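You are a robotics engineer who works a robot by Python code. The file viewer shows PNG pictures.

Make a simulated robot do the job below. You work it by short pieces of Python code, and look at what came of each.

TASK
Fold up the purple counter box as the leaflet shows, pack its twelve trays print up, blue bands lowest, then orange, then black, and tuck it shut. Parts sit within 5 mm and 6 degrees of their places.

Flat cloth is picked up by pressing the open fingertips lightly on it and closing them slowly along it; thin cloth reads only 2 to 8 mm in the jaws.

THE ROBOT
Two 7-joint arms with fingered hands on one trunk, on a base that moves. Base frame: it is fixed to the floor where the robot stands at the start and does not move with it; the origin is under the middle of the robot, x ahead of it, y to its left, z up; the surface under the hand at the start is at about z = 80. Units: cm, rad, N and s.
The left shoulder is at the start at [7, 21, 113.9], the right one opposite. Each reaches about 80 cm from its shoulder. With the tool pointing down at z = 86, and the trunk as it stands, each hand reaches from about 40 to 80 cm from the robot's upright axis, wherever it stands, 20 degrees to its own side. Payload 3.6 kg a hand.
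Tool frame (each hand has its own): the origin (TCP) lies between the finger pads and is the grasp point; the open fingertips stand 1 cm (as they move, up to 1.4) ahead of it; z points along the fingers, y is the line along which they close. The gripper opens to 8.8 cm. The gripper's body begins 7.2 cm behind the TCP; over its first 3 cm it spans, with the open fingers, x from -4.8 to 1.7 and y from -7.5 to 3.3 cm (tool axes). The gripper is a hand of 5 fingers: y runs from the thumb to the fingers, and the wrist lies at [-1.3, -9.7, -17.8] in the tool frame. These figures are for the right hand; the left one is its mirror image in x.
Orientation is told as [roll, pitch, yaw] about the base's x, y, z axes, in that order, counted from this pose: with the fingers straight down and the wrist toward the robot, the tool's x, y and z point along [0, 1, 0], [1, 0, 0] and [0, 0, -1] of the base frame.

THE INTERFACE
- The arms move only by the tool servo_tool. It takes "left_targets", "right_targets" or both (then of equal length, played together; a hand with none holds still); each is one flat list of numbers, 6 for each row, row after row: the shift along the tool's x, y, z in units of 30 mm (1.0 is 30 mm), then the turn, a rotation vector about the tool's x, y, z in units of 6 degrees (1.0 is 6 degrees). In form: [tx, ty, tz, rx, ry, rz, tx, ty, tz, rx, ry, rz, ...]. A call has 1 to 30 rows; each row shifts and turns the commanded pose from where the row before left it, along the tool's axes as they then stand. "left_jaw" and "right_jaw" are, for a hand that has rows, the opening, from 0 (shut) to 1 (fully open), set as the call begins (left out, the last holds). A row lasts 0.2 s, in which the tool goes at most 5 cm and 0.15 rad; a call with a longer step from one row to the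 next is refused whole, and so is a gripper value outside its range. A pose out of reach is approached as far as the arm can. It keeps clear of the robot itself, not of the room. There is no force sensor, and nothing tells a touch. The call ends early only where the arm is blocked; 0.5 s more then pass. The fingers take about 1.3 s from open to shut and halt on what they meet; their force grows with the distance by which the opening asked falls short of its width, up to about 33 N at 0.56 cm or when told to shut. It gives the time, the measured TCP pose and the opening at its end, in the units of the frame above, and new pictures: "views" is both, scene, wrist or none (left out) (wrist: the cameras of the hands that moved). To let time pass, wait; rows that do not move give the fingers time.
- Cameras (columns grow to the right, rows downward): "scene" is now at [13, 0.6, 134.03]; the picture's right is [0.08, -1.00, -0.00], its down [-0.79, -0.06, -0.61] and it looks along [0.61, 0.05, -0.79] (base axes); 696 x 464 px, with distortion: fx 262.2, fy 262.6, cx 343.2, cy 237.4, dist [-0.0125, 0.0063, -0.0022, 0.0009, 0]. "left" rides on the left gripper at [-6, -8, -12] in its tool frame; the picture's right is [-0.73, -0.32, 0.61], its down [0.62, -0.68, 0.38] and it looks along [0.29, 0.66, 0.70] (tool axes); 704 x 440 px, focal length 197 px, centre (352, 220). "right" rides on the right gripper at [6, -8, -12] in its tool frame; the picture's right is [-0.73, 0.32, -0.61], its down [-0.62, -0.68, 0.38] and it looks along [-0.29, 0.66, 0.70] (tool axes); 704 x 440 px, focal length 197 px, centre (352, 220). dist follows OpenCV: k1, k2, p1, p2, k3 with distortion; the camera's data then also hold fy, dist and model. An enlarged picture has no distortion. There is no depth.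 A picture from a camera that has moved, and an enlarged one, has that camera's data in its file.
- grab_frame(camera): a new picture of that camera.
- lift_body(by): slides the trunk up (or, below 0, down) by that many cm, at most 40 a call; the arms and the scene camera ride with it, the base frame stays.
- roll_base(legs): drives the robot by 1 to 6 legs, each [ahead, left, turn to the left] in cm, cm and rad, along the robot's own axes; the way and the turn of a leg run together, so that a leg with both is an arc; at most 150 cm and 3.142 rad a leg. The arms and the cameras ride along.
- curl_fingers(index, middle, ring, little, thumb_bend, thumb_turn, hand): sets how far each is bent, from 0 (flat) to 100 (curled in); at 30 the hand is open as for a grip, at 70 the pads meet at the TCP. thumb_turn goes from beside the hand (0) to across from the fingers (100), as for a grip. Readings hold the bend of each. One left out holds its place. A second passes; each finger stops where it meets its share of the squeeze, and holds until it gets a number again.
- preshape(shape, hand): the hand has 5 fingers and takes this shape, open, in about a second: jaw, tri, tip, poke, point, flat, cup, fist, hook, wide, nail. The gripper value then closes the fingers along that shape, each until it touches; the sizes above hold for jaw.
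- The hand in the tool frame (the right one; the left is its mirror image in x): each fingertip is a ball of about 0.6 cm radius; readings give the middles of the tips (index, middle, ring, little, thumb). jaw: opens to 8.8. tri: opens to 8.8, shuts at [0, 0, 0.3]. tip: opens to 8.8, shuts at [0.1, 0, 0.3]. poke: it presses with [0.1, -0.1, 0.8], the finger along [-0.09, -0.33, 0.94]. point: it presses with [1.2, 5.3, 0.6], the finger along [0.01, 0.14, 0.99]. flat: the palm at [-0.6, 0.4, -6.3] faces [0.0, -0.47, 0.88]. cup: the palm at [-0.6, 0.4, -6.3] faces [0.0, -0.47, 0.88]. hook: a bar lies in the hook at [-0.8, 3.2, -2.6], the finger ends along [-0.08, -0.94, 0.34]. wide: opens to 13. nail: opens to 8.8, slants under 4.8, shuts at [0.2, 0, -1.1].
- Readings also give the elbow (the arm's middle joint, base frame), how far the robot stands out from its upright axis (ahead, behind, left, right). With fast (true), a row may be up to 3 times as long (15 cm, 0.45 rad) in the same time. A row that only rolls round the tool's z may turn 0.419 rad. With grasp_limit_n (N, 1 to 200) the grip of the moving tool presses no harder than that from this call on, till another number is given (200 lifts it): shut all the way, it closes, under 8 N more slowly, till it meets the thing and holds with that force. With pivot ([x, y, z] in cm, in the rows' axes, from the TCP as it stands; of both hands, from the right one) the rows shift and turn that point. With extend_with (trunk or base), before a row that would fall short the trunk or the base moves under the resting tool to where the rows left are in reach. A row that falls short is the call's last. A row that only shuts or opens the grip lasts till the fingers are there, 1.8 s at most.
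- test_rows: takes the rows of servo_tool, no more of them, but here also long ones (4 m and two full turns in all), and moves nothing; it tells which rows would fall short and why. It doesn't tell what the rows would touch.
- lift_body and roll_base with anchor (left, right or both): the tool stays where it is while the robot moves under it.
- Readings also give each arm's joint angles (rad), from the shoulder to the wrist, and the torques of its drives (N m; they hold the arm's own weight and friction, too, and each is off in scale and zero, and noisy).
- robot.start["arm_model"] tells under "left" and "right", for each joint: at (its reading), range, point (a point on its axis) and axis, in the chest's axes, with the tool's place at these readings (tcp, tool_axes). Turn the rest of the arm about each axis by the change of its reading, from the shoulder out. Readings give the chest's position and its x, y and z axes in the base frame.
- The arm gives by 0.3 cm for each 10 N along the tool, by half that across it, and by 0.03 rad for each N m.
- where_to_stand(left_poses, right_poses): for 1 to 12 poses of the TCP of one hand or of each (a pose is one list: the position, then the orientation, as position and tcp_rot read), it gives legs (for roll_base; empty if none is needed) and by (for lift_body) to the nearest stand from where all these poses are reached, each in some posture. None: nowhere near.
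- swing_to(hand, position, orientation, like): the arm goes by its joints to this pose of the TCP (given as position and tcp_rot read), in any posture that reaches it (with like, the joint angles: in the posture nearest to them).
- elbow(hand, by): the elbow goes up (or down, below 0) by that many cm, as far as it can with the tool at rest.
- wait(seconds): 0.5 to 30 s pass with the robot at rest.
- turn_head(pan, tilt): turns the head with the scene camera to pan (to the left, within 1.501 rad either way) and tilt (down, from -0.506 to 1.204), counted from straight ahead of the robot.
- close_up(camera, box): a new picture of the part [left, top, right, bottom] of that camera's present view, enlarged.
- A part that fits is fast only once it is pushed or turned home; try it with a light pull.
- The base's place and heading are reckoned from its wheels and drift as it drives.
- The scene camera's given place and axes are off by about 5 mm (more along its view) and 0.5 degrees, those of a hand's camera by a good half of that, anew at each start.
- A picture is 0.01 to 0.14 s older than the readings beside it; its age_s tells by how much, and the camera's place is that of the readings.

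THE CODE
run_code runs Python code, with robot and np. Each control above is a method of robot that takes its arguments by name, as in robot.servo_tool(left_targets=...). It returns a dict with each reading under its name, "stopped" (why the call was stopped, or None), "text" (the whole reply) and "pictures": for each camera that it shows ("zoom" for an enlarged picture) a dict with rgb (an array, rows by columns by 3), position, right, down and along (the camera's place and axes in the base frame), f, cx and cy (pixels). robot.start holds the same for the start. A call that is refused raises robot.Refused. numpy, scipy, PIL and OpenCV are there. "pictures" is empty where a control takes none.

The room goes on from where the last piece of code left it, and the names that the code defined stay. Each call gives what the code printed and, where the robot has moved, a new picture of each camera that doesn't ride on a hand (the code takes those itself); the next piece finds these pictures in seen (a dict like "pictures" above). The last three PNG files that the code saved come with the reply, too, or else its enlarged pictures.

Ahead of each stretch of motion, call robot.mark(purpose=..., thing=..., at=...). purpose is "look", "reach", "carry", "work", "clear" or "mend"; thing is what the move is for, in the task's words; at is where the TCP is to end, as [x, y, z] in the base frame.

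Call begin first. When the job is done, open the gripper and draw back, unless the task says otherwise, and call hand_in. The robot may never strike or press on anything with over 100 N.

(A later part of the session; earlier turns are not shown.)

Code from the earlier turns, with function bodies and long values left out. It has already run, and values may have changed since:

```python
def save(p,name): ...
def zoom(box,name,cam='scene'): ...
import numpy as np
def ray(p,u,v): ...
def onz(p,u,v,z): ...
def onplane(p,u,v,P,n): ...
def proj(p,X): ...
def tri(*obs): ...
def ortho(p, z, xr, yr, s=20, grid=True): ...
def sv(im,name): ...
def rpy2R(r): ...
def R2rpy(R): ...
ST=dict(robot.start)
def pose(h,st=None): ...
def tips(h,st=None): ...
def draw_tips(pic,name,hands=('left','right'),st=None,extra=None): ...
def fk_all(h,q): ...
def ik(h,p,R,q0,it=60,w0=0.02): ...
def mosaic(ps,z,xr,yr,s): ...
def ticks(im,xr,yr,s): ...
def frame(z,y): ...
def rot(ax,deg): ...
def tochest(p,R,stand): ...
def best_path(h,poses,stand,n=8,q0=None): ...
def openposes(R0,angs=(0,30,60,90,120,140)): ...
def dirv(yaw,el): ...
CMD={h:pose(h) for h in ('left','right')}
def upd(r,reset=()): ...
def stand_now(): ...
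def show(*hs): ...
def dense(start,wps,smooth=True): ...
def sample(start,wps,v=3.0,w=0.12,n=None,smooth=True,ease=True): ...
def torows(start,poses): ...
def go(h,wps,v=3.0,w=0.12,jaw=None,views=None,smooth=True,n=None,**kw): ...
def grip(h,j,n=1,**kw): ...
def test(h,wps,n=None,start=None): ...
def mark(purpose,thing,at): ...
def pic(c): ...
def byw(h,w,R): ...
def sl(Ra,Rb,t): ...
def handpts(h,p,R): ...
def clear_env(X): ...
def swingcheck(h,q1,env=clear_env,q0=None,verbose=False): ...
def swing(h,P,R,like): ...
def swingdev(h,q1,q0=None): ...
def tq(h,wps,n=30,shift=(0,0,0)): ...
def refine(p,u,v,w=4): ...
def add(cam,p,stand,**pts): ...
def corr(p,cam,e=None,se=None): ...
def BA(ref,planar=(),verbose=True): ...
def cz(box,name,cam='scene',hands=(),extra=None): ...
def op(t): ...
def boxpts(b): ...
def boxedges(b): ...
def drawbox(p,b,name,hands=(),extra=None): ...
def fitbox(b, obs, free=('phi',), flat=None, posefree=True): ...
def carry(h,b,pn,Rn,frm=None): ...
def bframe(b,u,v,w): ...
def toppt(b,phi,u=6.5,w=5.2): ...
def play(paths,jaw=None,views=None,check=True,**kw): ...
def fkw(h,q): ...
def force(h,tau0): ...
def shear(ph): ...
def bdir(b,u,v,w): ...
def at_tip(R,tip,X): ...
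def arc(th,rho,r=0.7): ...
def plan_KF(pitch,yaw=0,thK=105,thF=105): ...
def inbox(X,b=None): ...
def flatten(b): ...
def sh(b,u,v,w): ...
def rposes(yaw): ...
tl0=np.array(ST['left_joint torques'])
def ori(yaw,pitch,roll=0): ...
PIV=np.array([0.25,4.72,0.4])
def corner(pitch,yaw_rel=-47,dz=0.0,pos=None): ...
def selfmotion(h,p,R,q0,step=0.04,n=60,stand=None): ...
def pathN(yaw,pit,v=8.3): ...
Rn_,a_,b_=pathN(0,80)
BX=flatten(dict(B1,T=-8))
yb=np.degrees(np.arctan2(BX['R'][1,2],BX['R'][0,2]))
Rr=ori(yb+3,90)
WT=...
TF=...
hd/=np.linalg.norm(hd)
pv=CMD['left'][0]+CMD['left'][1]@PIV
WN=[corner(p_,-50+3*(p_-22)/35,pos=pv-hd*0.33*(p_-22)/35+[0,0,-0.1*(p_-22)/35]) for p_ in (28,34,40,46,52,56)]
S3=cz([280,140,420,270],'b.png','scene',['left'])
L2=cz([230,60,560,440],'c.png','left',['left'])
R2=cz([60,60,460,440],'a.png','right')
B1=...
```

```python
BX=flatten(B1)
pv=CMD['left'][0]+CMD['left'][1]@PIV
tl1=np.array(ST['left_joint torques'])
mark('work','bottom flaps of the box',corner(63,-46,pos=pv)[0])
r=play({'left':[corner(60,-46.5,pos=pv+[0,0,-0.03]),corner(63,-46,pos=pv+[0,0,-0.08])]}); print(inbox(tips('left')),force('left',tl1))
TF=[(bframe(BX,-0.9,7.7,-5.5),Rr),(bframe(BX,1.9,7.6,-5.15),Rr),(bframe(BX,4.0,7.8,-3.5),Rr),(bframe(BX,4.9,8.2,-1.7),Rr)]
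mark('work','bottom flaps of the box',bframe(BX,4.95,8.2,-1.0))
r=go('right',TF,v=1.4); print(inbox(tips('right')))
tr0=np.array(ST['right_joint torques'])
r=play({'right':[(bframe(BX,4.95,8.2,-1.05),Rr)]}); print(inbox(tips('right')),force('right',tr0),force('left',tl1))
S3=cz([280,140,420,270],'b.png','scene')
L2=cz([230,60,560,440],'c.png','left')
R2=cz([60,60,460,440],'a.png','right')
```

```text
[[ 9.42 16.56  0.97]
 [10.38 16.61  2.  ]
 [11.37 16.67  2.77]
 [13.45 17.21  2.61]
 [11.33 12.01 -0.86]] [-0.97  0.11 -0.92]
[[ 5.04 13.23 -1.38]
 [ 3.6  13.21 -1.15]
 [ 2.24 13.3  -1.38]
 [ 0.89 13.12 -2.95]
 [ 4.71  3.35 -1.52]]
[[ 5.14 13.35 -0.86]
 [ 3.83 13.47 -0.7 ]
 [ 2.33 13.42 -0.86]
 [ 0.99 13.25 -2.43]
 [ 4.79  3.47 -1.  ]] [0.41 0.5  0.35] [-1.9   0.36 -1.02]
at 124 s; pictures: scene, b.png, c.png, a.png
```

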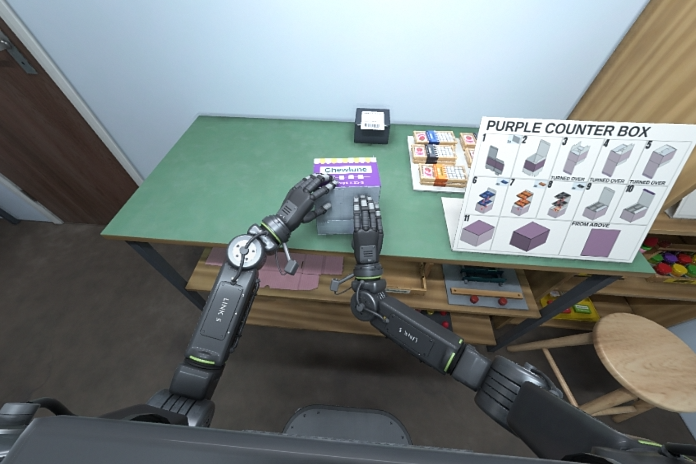

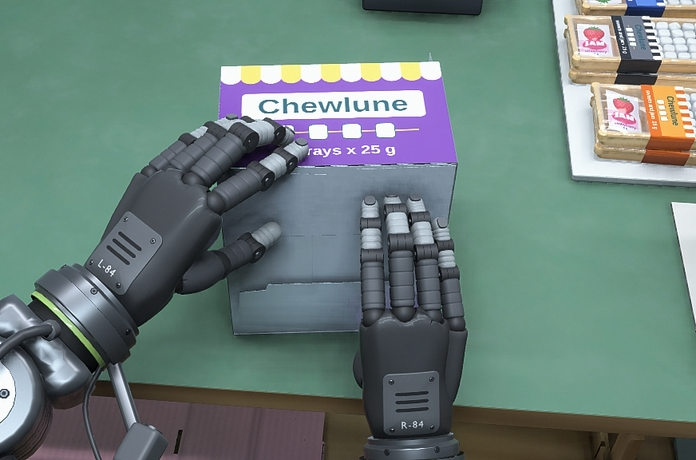

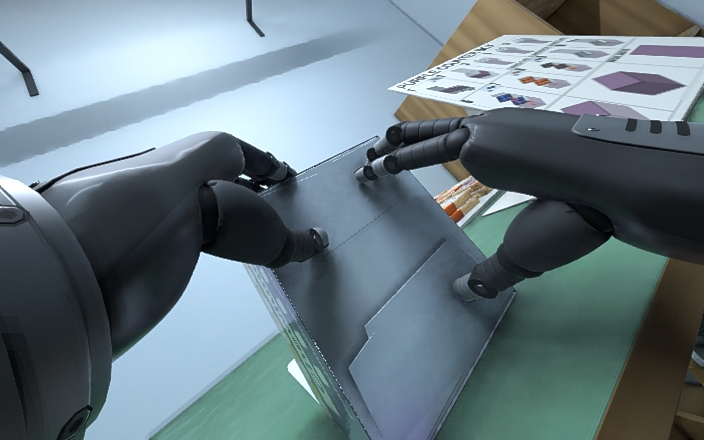

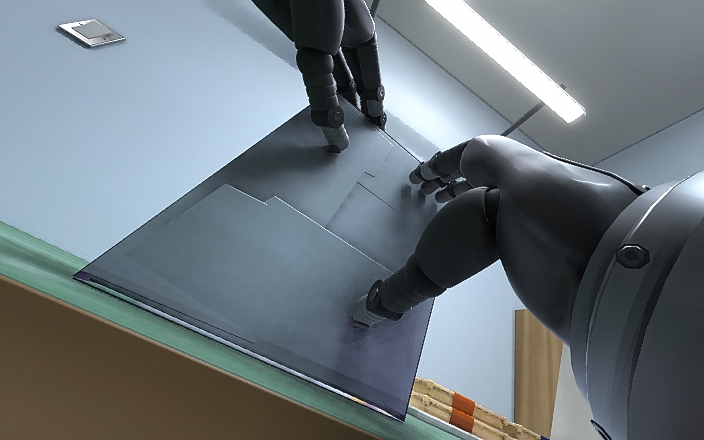

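```python
Rr2=ori(yb+2,92.2)
mark('work','bottom flaps of the box',bframe(BX,4.95,8.15,-0.7))
r=play({'right':[(bframe(BX,4.95,8.15,-0.85),Rr2),(bframe(BX,4.95,8.15,-0.62),Rr2)]}); print(inbox(tips('right')),force('right',tr0),force('left',tl1))
S3=cz([300,150,400,250],'b.png','scene')
L2=cz([230,60,560,440],'c.png','left')
R2=cz([60,60,460,440],'a.png','right')
```

```text
[[ 5.12 13.25 -0.65]
 [ 3.72 13.32 -0.51]
 [ 2.31 13.32 -0.71]
 [ 1.   13.09 -2.3 ]
 [ 4.75  3.32 -0.4 ]] [0.68 0.15 0.05] [-1.66 -0.35 -1.39]
at 126 s; pictures: scene, b.png, c.png, a.png
```

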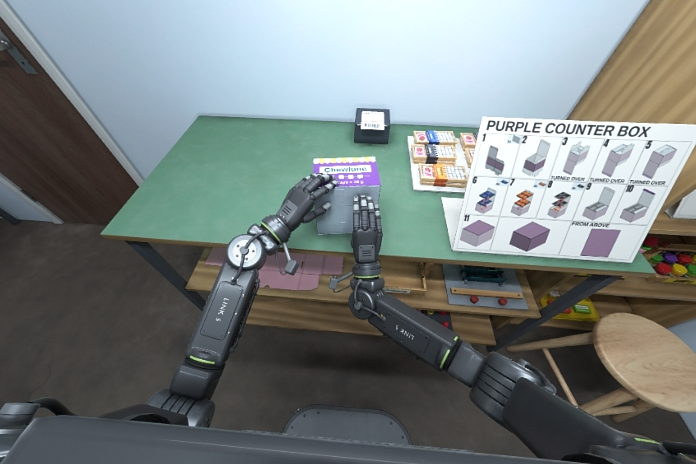

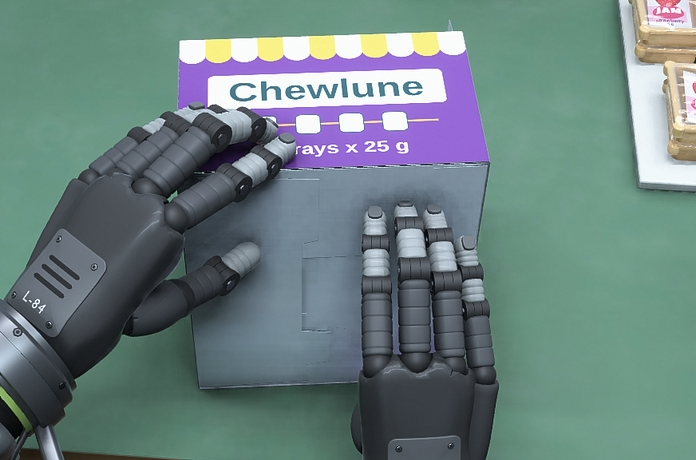

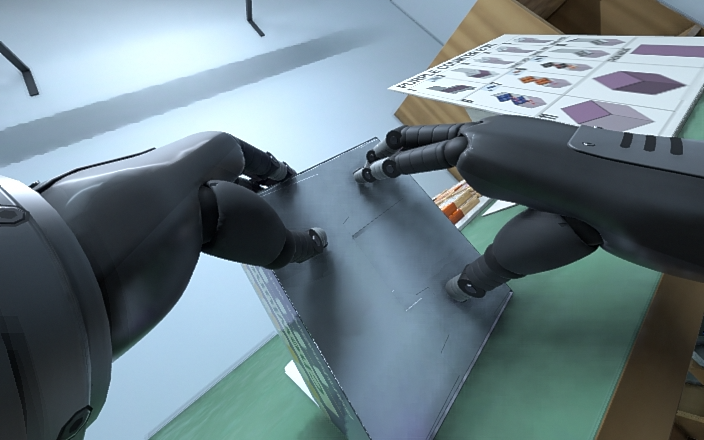

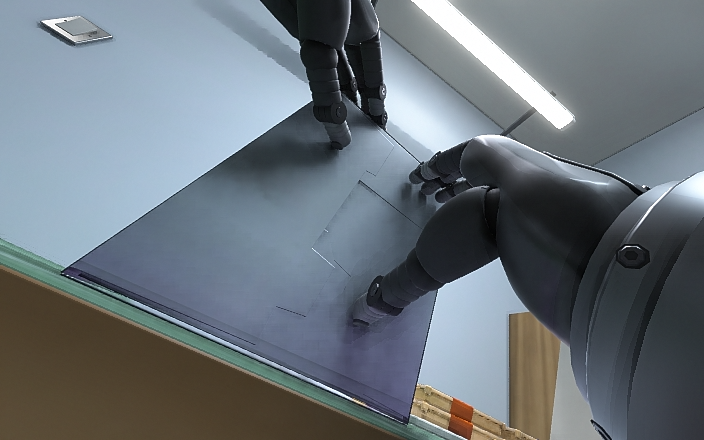

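```python
mark('clear','bottom flaps of the box',bframe(BX,4.95,8.15,-3))
r=play({'right':[(bframe(BX,4.95,8.15,-1.5),Rr2),(bframe(BX,4.95,8.15,-2.8),Rr2)]}); print(inbox(tips('right')))
S3=cz([300,150,400,250],'b.png','scene')
L2=cz([230,60,560,440],'c.png','left')
R2=cz([60,60,460,440],'a.png','right')
```

```text
[[ 5.25 13.26 -2.7 ]
 [ 3.84 13.39 -2.5 ]
 [ 2.45 13.33 -2.76]
 [ 1.14 13.1  -4.35]
 [ 4.88  3.33 -2.44]]
at 128 s; pictures: scene, b.png, c.png, a.png
```

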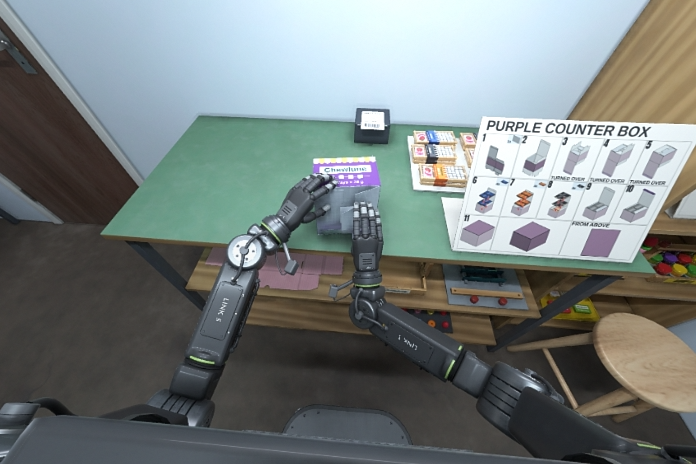

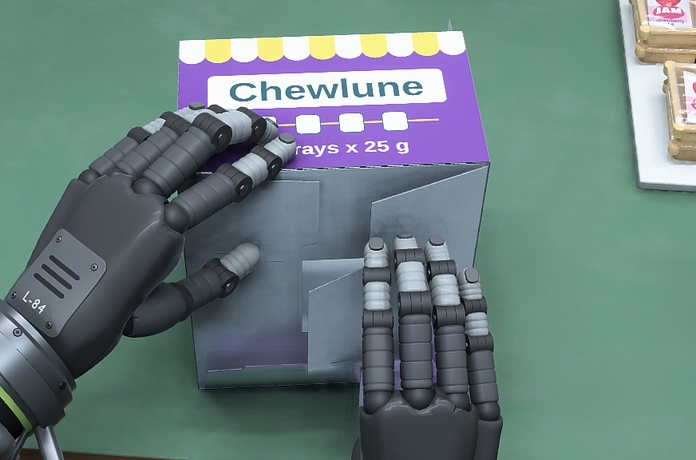

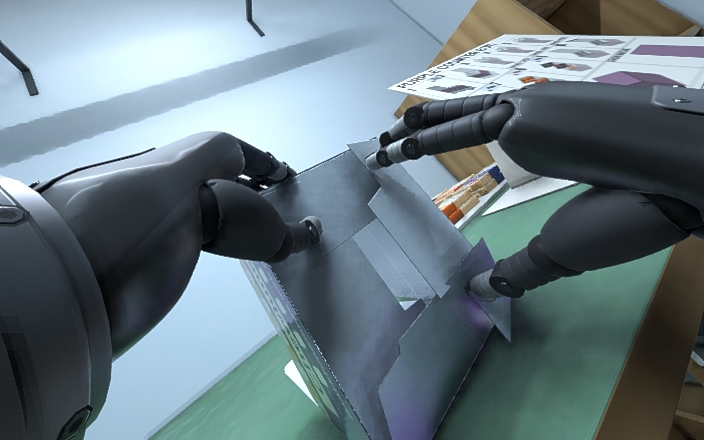

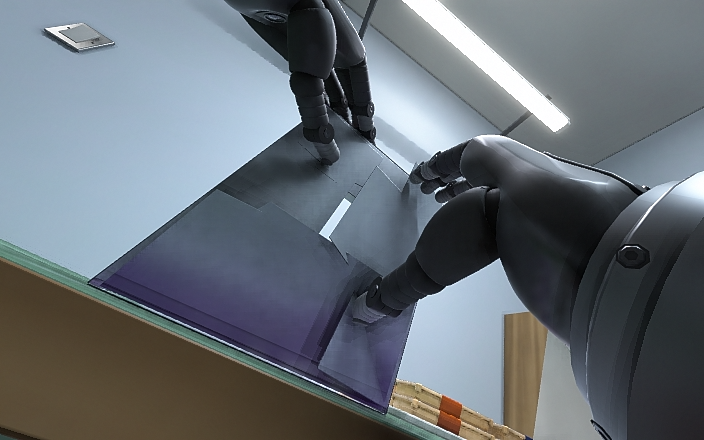

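```python
pv=CMD['left'][0]+CMD['left'][1]@PIV
mark('work','bottom flaps of the box',bframe(BX,4.95,8.15,-0.2))
r=play({'left':[corner(64,-46,pos=pv+[0,0,-0.2]),corner(65,-46,pos=pv+[0,0,-0.4]),corner(65,-46,pos=pv+[0,0,-0.4])],'right':[(bframe(BX,4.95,8.15,w),ori(yb+2,91)) for w in (-1.9,-1.1,-0.6)]})
print(inbox(tips('left')),force('left',tl1),force('right',tr0))
for w in (-0.35,-0.1):
    r=play({'right':[(bframe(BX,4.95,8.15,w),ori(yb+2,91))]}); print(w,inbox(tips('right'))[:,2],force('right',tr0),force('left',tl1))
S3=cz([300,150,400,250],'b.png','scene')
L2=cz([230,60,560,440],'c.png','left')
R2=cz([60,60,460,440],'a.png','right')
```

```text
[[ 9.4  16.47  0.85]
 [10.33 16.51  1.97]
 [11.29 16.5   2.75]
 [13.39 16.83  2.52]
 [11.09 10.83 -0.85]] [-1.01 -0.83 -5.33] [2.87 0.12 0.  ]
-0.35 [-0.21 -0.11 -0.26 -1.85 -0.1 ] [ 3.55 -0.4   0.02] [-3.26  0.77 -5.35]
-0.1 [ 0.02  0.17 -0.04 -1.63  0.19] [ 3.5   0.56 -0.59] [-4.48  0.54 -3.89]
at 132 s; pictures: scene, b.png, c.png, a.png
```

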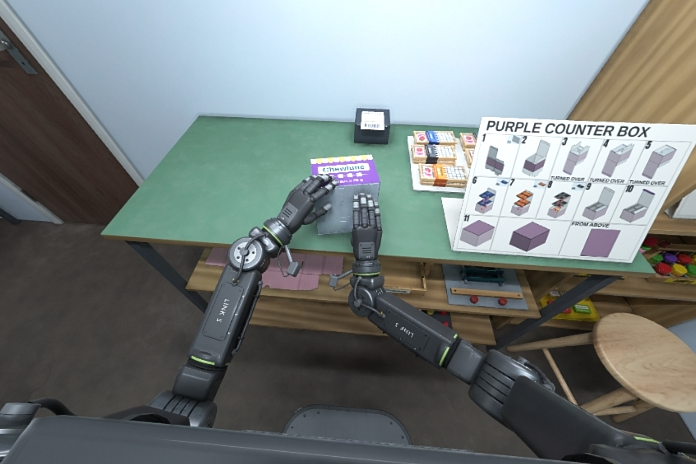

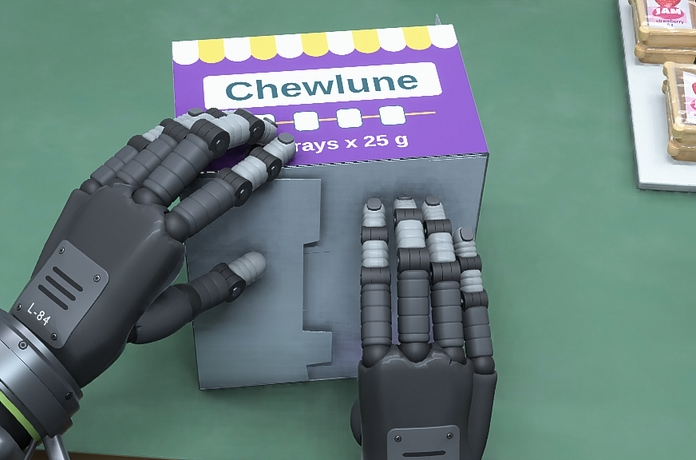

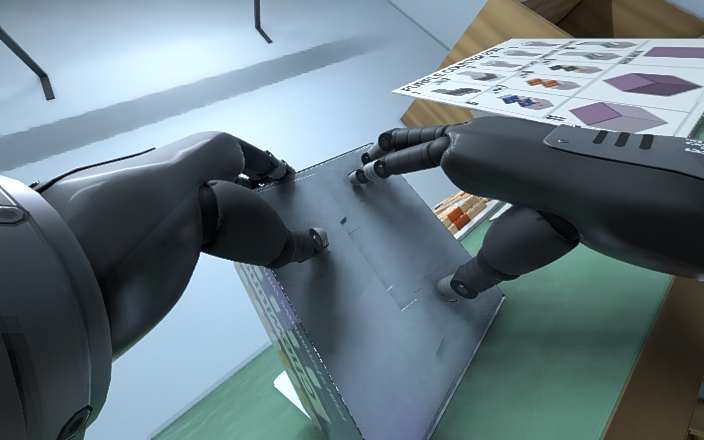

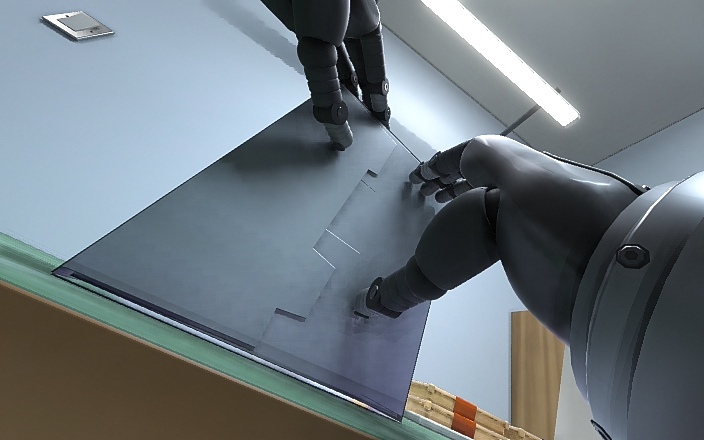

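```python
mark('clear','bottom flaps of the box',bframe(BX,4.95,8.15,-1.6))
r=play({'right':[(bframe(BX,4.95,8.15,w),ori(yb+2,91)) for w in (-0.8,-1.6)]}); print(inbox(tips('right')),force('left',tl1))
S3=cz([300,150,400,250],'b.png','scene')
L2=cz([230,60,560,440],'c.png','left')
R2=cz([60,60,460,440],'a.png','right')
```

```text
[[ 5.36 13.24 -1.37]
 [ 4.   13.35 -1.13]
 [ 2.55 13.31 -1.42]
 [ 1.23 13.11 -3.01]
 [ 4.91  3.36 -1.28]] [-0.99 -0.7  -4.07]
at 134 s; pictures: scene, b.png, c.png, a.png
```

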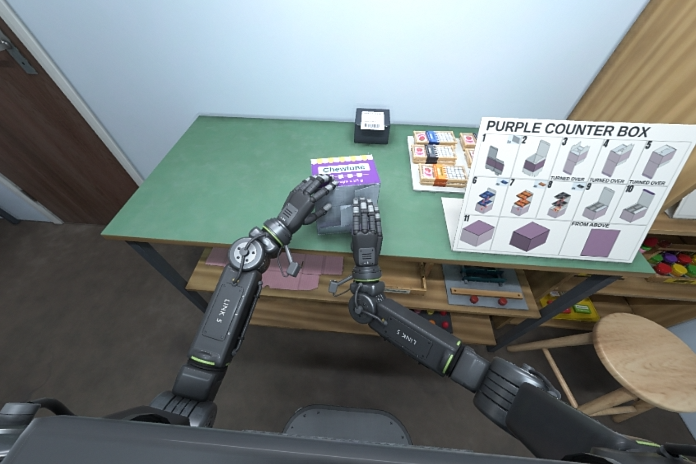

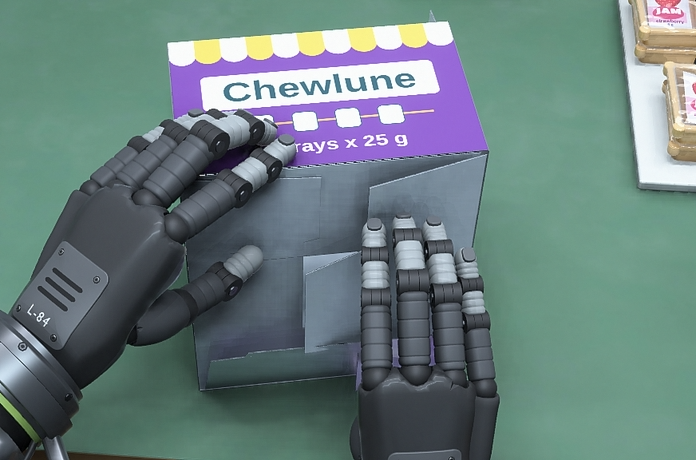

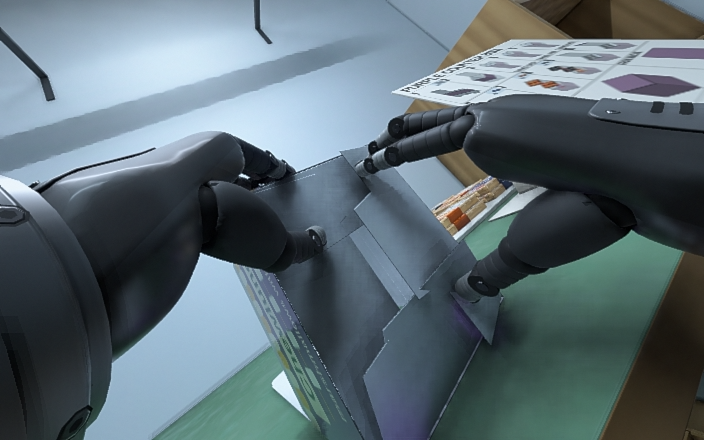

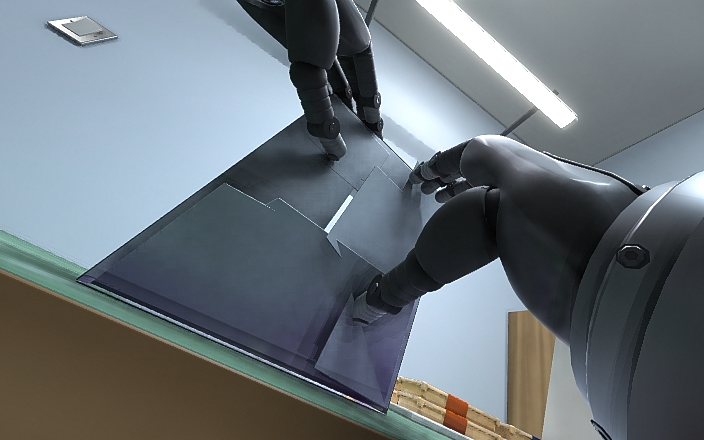

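```python
B1=fitbox(dict(BX,K=65,F=88,N=88,T=70),[(S3,{'C1':(167,43),'D1':(448,21),'D0':(488,151),'T_1':(369,187),'N_8':(321,176),'T_3':(305,268),'T_4':(305,352),'B0':(200,390)}),(R2,{'A0':(388,413),'B0':(76,281),'K_4':(226,183),'K_3':(267,205),'T_3':(376,166)}),(L2,{'A0':(504,295),'T_1':(338,151),'T_6':(490,345)})],free=('phi','N','T','K'),flat=['A0','B0','A1'])
drawbox(S3,B1,'b.png',['right','left']); drawbox(R2,B1,'a.png',['left']); drawbox(L2,B1,'c.png'); print(inbox(tips('left'),B1),inbox(tips('right'),B1))
```

```text
fit {'phi': 91.1, 'N': 89.2, 'T': 76.2, 'K': 70.2} A0 [40.6  17.16 80.06] e1 [-0.19  0.98  0.  ] ez [0.98 0.19 0.  ] res [('C1', 1.9), ('D1', 2.4), ('D0', 2.4), ('T_1', 2.5), ('N_8', 0.6), ('T_3', 2.3), ('T_4', 1.7), ('B0', 0.9), ('A0', 1.0), ('B0', 0.5), ('K_4', 1.1), ('K_3', 1.0), ('T_3', 1.1), ('A0', 1.6), ('T_1', 3.6), ('T_6', 1.1)]
[[ 9.54 16.51  0.44]
 [10.37 16.55  1.63]
 [11.28 16.59  2.53]
 [13.36 16.86  2.47]
 [11.48 11.15 -1.04]] [[ 5.49 13.22 -2.04]
 [ 4.12 13.34 -1.93]
 [ 2.7  13.3  -2.34]
 [ 1.53 13.1  -4.05]
 [ 5.02  3.35 -2.01]]
at 134 s; pictures: b.png, a.png, c.png
```

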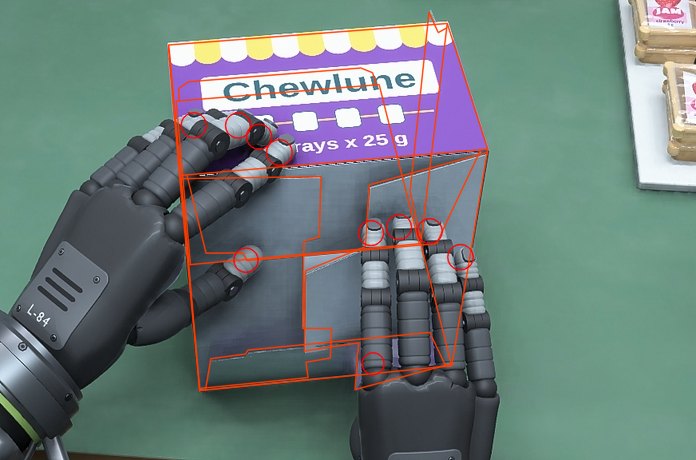

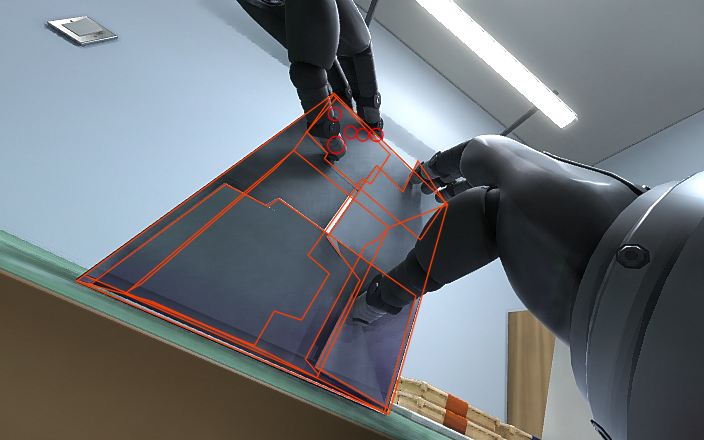

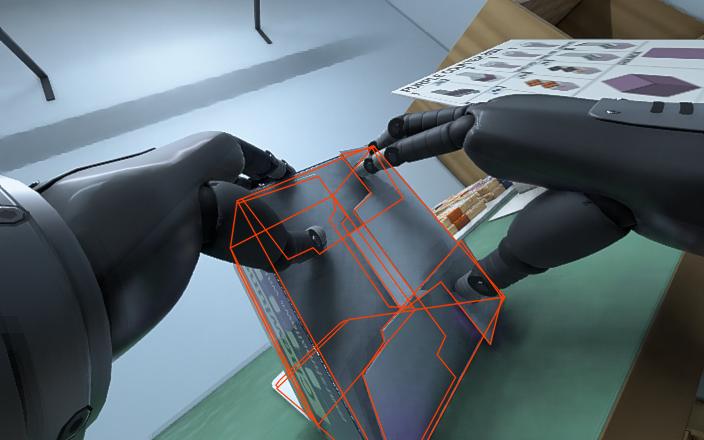

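```python
BX=flatten(B1); yb=np.degrees(np.arctan2(BX['R'][1,2],BX['R'][0,2]))
Rr3=ori(yb-5,87)
mark('work','bottom flaps of the box',bframe(BX,7.1,6.35,-0.6))
pl_,Rl_=CMD['left']
r=play({'right':sample(CMD['right'],[(bframe(BX,7.1,6.35,-2.0),Rr3)],n=5)+[(bframe(BX,7.1,6.35,-2.0),Rr3)]*3,'left':[(pl_+[0,0,-0.15*k],Rl_) for k in (1,2,3,4)]},jaw={'right':0.55})
print(inbox(tips('right')),inbox(tips('left')),force('left',tl1)); tr0=np.array(ST['right_joint torques'])
for w in (-1.2,-0.85,-0.55):
    r=play({'right':[(bframe(BX,7.1,6.35,w),Rr3)]}); print(w,inbox(tips('right'))[:,2],force('right',tr0),force('left',tl1))
S3=cz([300,150,400,250],'b.png','scene')
L2=cz([230,60,560,440],'c.png','left')
R2=cz([60,60,460,440],'a.png','right')
```

```text
[[ 7.39  9.43 -1.4 ]
 [ 5.98  9.51 -1.52]
 [ 4.54  9.64 -1.88]
 [ 3.53  9.72 -3.07]
 [ 7.04  3.41 -1.73]] [[ 9.28 16.38  0.48]
 [10.05 16.44  1.68]
 [11.07 16.38  2.65]
 [13.2  16.55  2.47]
 [11.13 10.64 -1.02]] [ -2.39  -0.16 -10.53]
-1.2 [-0.55 -0.67 -1.04 -2.22 -0.88] [-0.7   0.11 -0.03] [-1.86 -1.16 -8.7 ]
-0.85 [-0.49 -0.61 -0.97 -2.15 -0.8 ] [ 6.45  1.75 -0.06] [-3.42 -0.79 -7.76]
-0.55 [-0.29 -0.4  -0.76 -1.94 -0.59] [ 8.65  3.55 -0.2 ] [-4.58 -1.27 -7.92]
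at 138 s; pictures: scene, b.png, c.png, a.png
```

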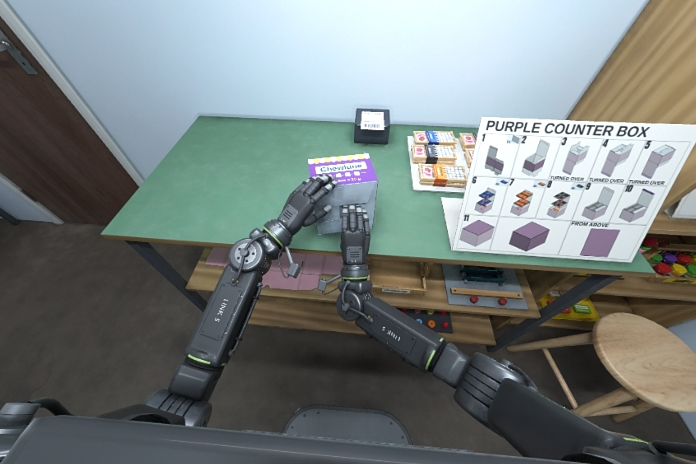

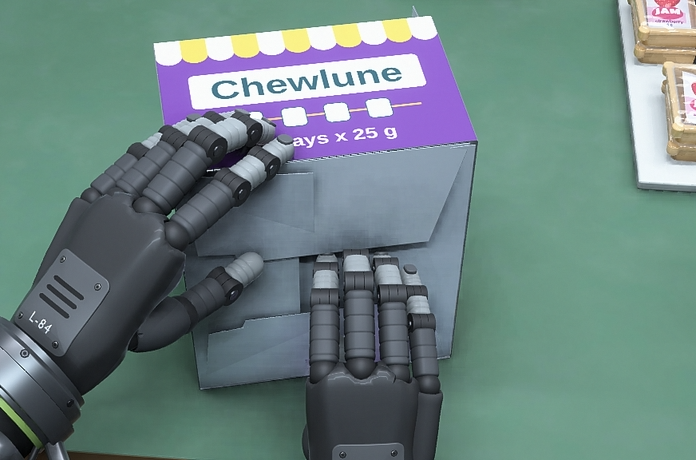

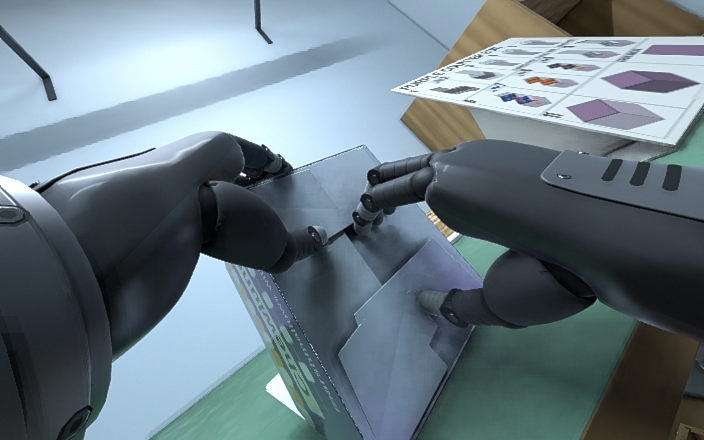

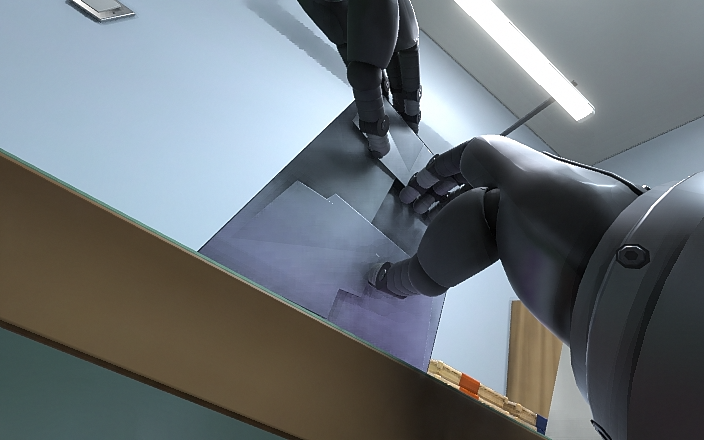

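```python
mark('clear','bottom flaps of the box',bframe(BX,7.1,6.35,-2.0))
r=play({'right':[(bframe(BX,7.1,6.35,w),Rr3) for w in (-1.2,-2.0)]}); print(inbox(tips('right')),force('left',tl1),inbox(tips('left')))
S3=cz([300,150,400,250],'b.png','scene')
L2=cz([230,60,560,440],'c.png','left')
R2=cz([60,60,460,440],'a.png','right')
```

```text
[[ 7.47  9.64 -1.43]
 [ 6.09  9.62 -1.61]
 [ 4.66  9.75 -1.98]
 [ 3.65  9.83 -3.16]
 [ 7.11  3.48 -1.81]] [-1.89 -0.83 -7.97] [[ 9.45 16.37  0.42]
 [10.27 16.49  1.87]
 [11.32 16.5   2.65]
 [13.37 16.63  2.53]
 [11.33 10.6  -0.87]]
at 139 s; pictures: scene, b.png, c.png, a.png
```

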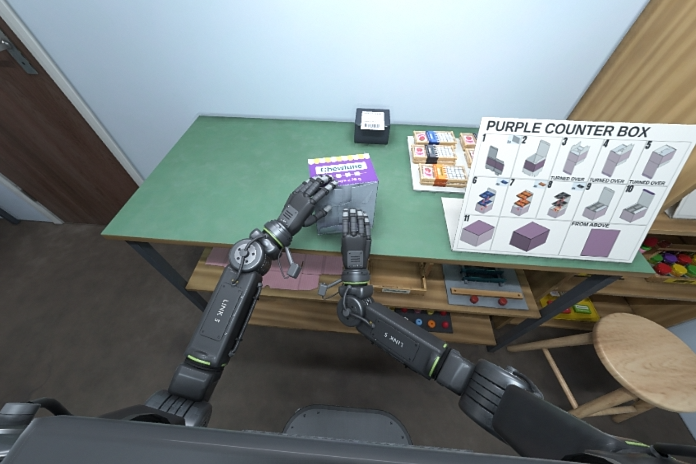

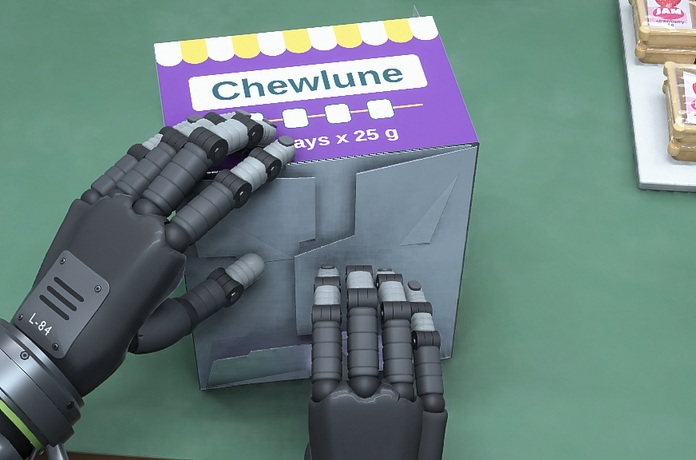

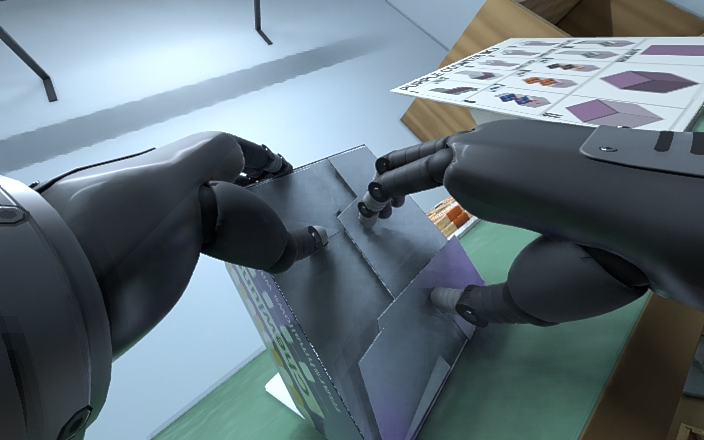

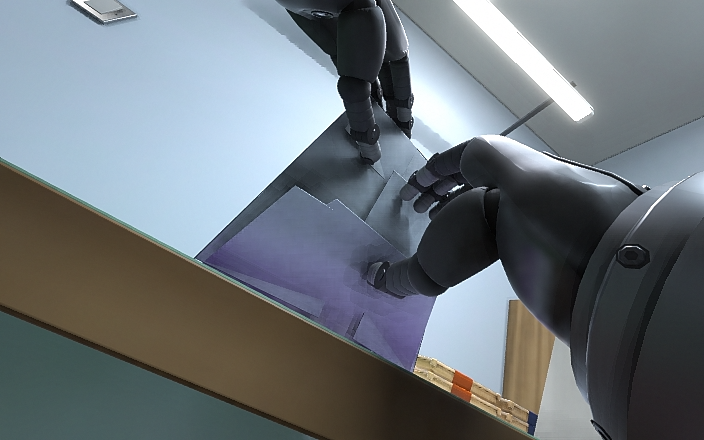

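```python
B1=fitbox(dict(BX,K=70,F=84,N=88,T=80),[(S3,{'C1':(154,45),'D1':(430,16),'D0':(479,143),'T_1':(356,173),'N_8':(314,178),'T_3':(295,255),'T_4':(297,335),'B0':(201,390),'A0':(452,357)}),(R2,{'K_4':(295,186),'K_3':(333,208),'T_3':(394,172)}),(L2,{'D0':(363,146),'T_1':(328,160),'K_1':(456,236)})],free=('phi','N','T','K'),flat=['A0','B0','A1'])
drawbox(S3,B1,'b.png',['right','left']); drawbox(R2,B1,'a.png',['left']); drawbox(L2,B1,'c.png'); print(inbox(tips('left'),B1),inbox(tips('right'),B1)); show(); print(ST['left_bend'])
```

```text
fit {'phi': 89.5, 'N': 84.4, 'T': 83.5, 'K': 65.9} A0 [41.25 17.21 80.02] e1 [-0.23  0.97  0.  ] ez [0.97 0.23 0.  ] res [('C1', 1.2), ('D1', 1.8), ('D0', 2.0), ('T_1', 0.7), ('N_8', 0.8), ('T_3', 0.1), ('T_4', 0.5), ('B0', 0.2), ('A0', 1.4), ('K_4', 2.0), ('K_3', 5.0), ('T_3', 0.9), ('D0', 0.7), ('T_1', 1.1), ('K_1', 1.7)]
[[ 9.6  16.36  0.27]
 [10.35 16.47  1.75]
 [11.36 16.48  2.58]
 [13.42 16.59  2.55]
 [11.51 10.59 -0.96]] [[ 7.68  9.65 -1.69]
 [ 6.31  9.63 -1.94]
 [ 4.89  9.77 -2.37]
 [ 3.94  9.86 -3.59]
 [ 7.3   3.49 -2.12]]
left p [37.92 28.3  91.37] z [ 0.7  -0.59 -0.41] y [ 0.31 -0.27  0.91] err [0.02 0.08 0.36] 0.7deg gap 4.84 q [ 0.07  0.23 -0.18  1.84 -1.42  0.44  1.78]
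right p [37.32 23.72 86.68] z [ 0.99  0.1  -0.05] y [ 0.05 -0.    1.  ] err [ 0.01 -0.04  0.28] 0.5deg gap 4.93 q [ 0.37  0.14 -1.09  1.32 -1.97 -1.13  2.17]
[25.0, 25.0, 25.0, 30.0, 67.0, 98.0]
at 139 s; pictures: b.png, a.png, c.png
```

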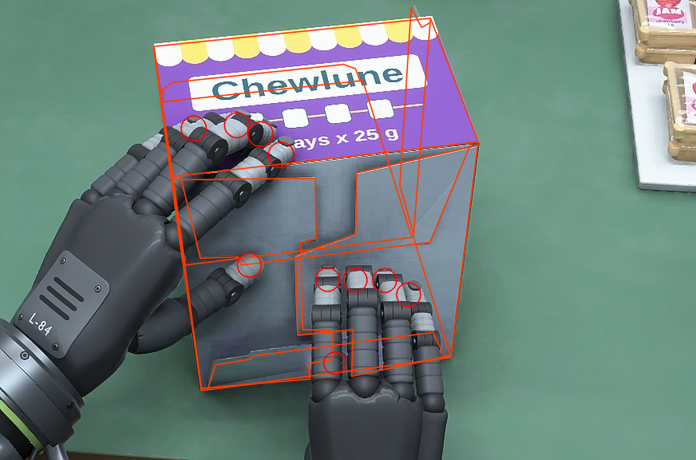

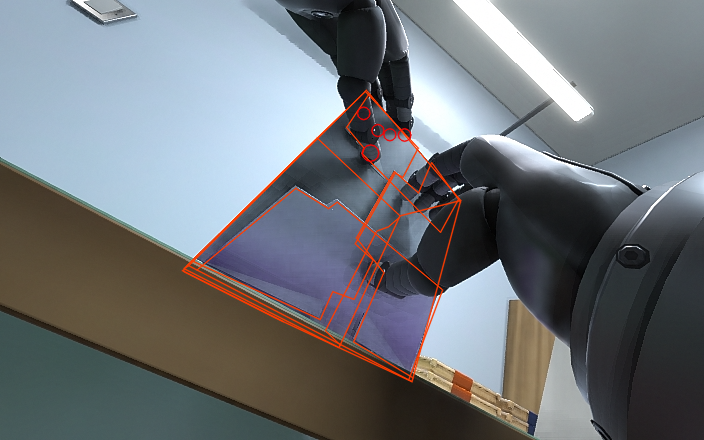

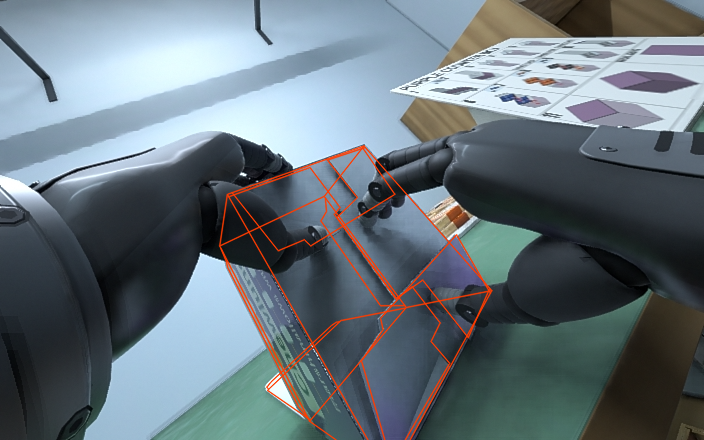

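```python
BX=flatten(B1); yb=np.degrees(np.arctan2(BX['R'][1,2],BX['R'][0,2]))
Rr4=ori(yb+5,90.5)
mark('work','bottom flaps of the box',bframe(BX,7.6,8.0,-0.6))
r=play({'right':sample(CMD['right'],[(bframe(BX,7.65,8.0,-2.2),Rr4)],n=5)+[(bframe(BX,7.65,8.0,-2.2),Rr4)]*3},jaw={'right':1.0})
print(inbox(tips('right')),force('left',tl1)); tr0=np.array(ST['right_joint torques'])
for w in (-1.3,-0.85,-0.55):
    r=play({'right':[(bframe(BX,7.65,8.0,w),Rr4)]}); print(w,inbox(tips('right'))[:,2],force('right',tr0),force('left',tl1))
print(inbox(tips('right')))
S3=cz([300,150,400,250],'b.png','scene')
L2=cz([230,60,560,440],'c.png','left')
R2=cz([60,60,460,440],'a.png','right')
```

```text
[[ 7.93 13.12 -1.9 ]
 [ 6.56 13.22 -1.84]
 [ 5.18 13.25 -1.97]
 [ 3.77 13.   -3.45]
 [ 7.51  3.17 -1.92]] [-4.02  0.56 -7.72]
-1.3 [-0.93 -0.88 -1.   -2.49 -0.88] [2.61 0.22 0.24] [-4.19 -0.11 -7.73]
-0.85 [-0.66 -0.54 -0.74 -2.22 -0.6 ] [6.21 1.14 0.12] [-5.57  0.74 -8.46]
-0.55 [-0.57 -0.48 -0.66 -2.15 -0.47] [ 8.91  2.97 -0.58] [-6.15 -0.   -8.63]
[[ 7.92 13.17 -0.57]
 [ 6.52 13.23 -0.48]
 [ 5.16 13.3  -0.66]
 [ 3.76 13.04 -2.15]
 [ 7.4   3.28 -0.47]]
at 146 s; pictures: scene, b.png, c.png, a.png
```

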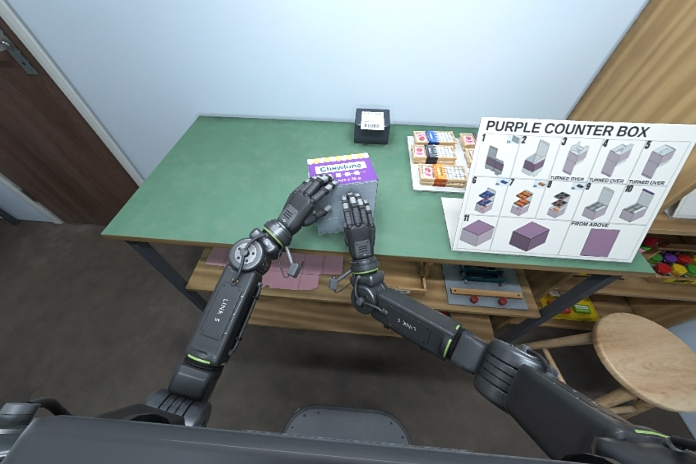

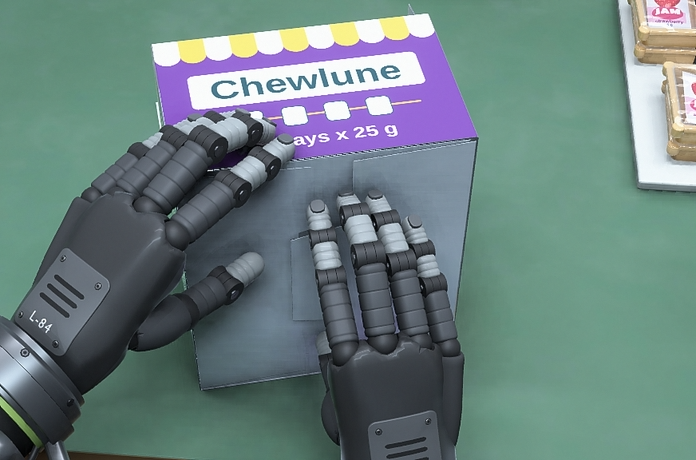

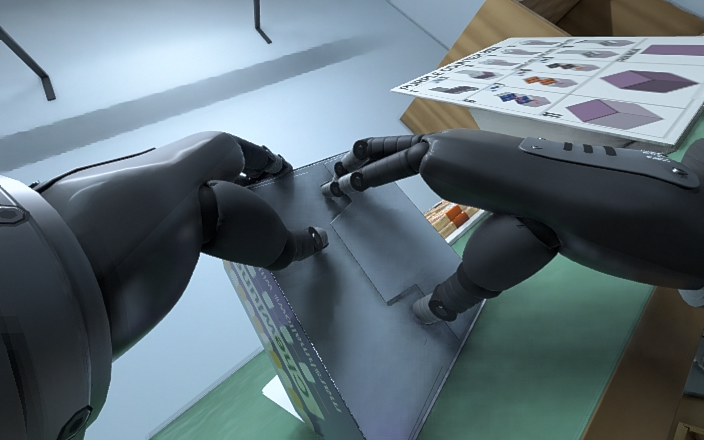

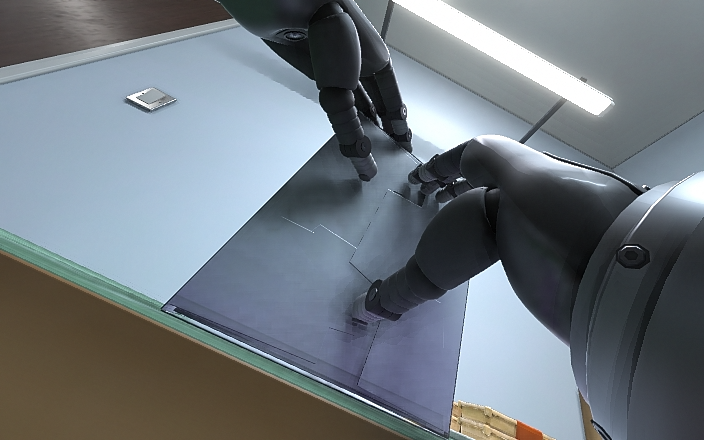

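```python
pv_r=CMD['right'][0]+CMD['right'][1]@np.array([0.3,0,0.3])
def ry(d,pit=91.2,du=0,dw=0): return at_tip(ori(yb+5+d,pit),[0.3,0,0.3],pv_r+bdir(BX,du,0,dw))
mark('work','bottom flaps of the box',ry(9)[0])
r=play({'right':[ry(4,91,-0.05,-0.08),ry(9,91.3,-0.15,-0.15)]}); print(inbox(tips('right')),force('right',tr0),force('left',tl1))
S3=cz([300,150,400,250],'b.png','scene')
L2=cz([300,130,500,350],'c.png','left')
R2=cz([200,120,420,380],'a.png','right')
```

```text
[[ 7.68 13.09 -0.83]
 [ 6.36 13.24 -0.52]
 [ 4.95 13.22 -0.5 ]
 [ 3.33 12.94 -1.75]
 [ 7.26  3.24 -0.54]] [ 9.81  3.2  -1.54] [-5.67 -1.65 -8.56]
at 148 s; pictures: scene, b.png, c.png, a.png
```

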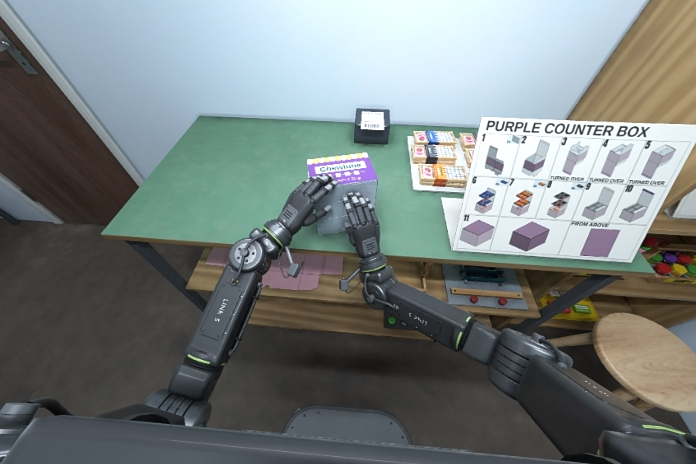

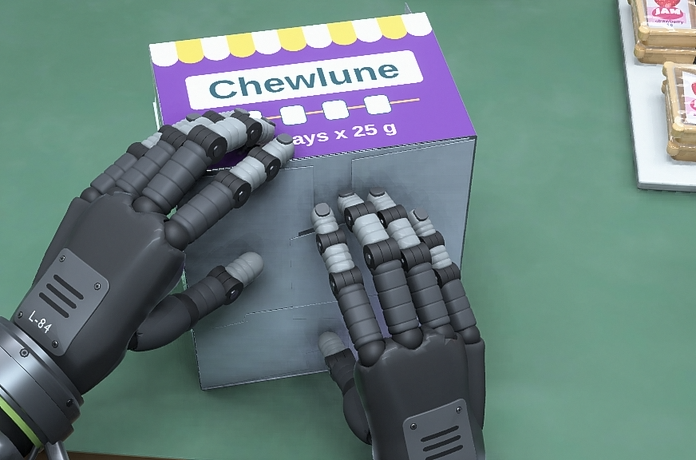

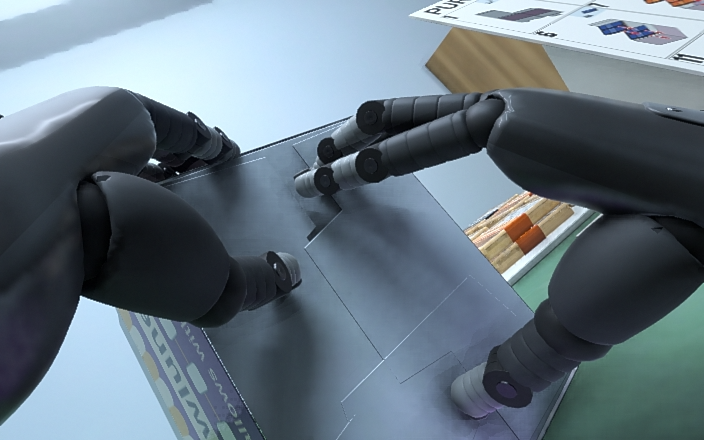

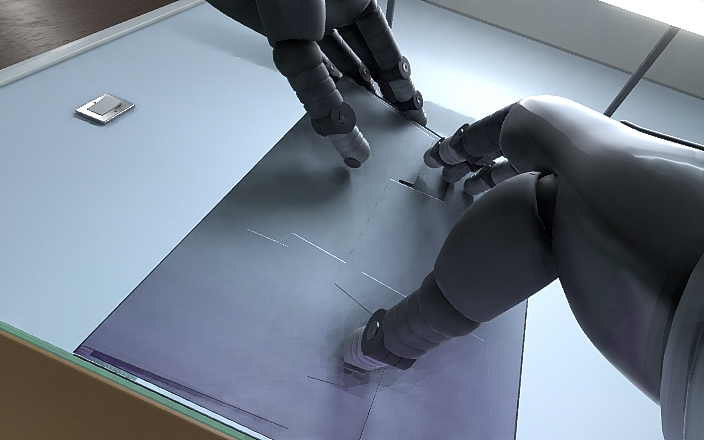

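```python
mark('clear','bottom flaps of the box',ry(9,91.3,-0.15,-2)[0])
r=play({'right':[ry(9,91.3,-0.15,-1.0),ry(9,91.3,-0.15,-2.0)]}); print(inbox(tips('right')),force('left',tl1))
S3=cz([300,150,400,250],'b.png','scene')
L2=cz([300,130,500,350],'c.png','left')
```

```text
[[ 7.68 13.1  -2.28]
 [ 6.35 13.14 -1.98]
 [ 4.94 13.23 -1.93]
 [ 3.32 12.96 -3.17]
 [ 7.2   3.14 -2.12]] [-3.09  0.25 -8.4 ]
at 150 s; pictures: scene, b.png, c.png
```

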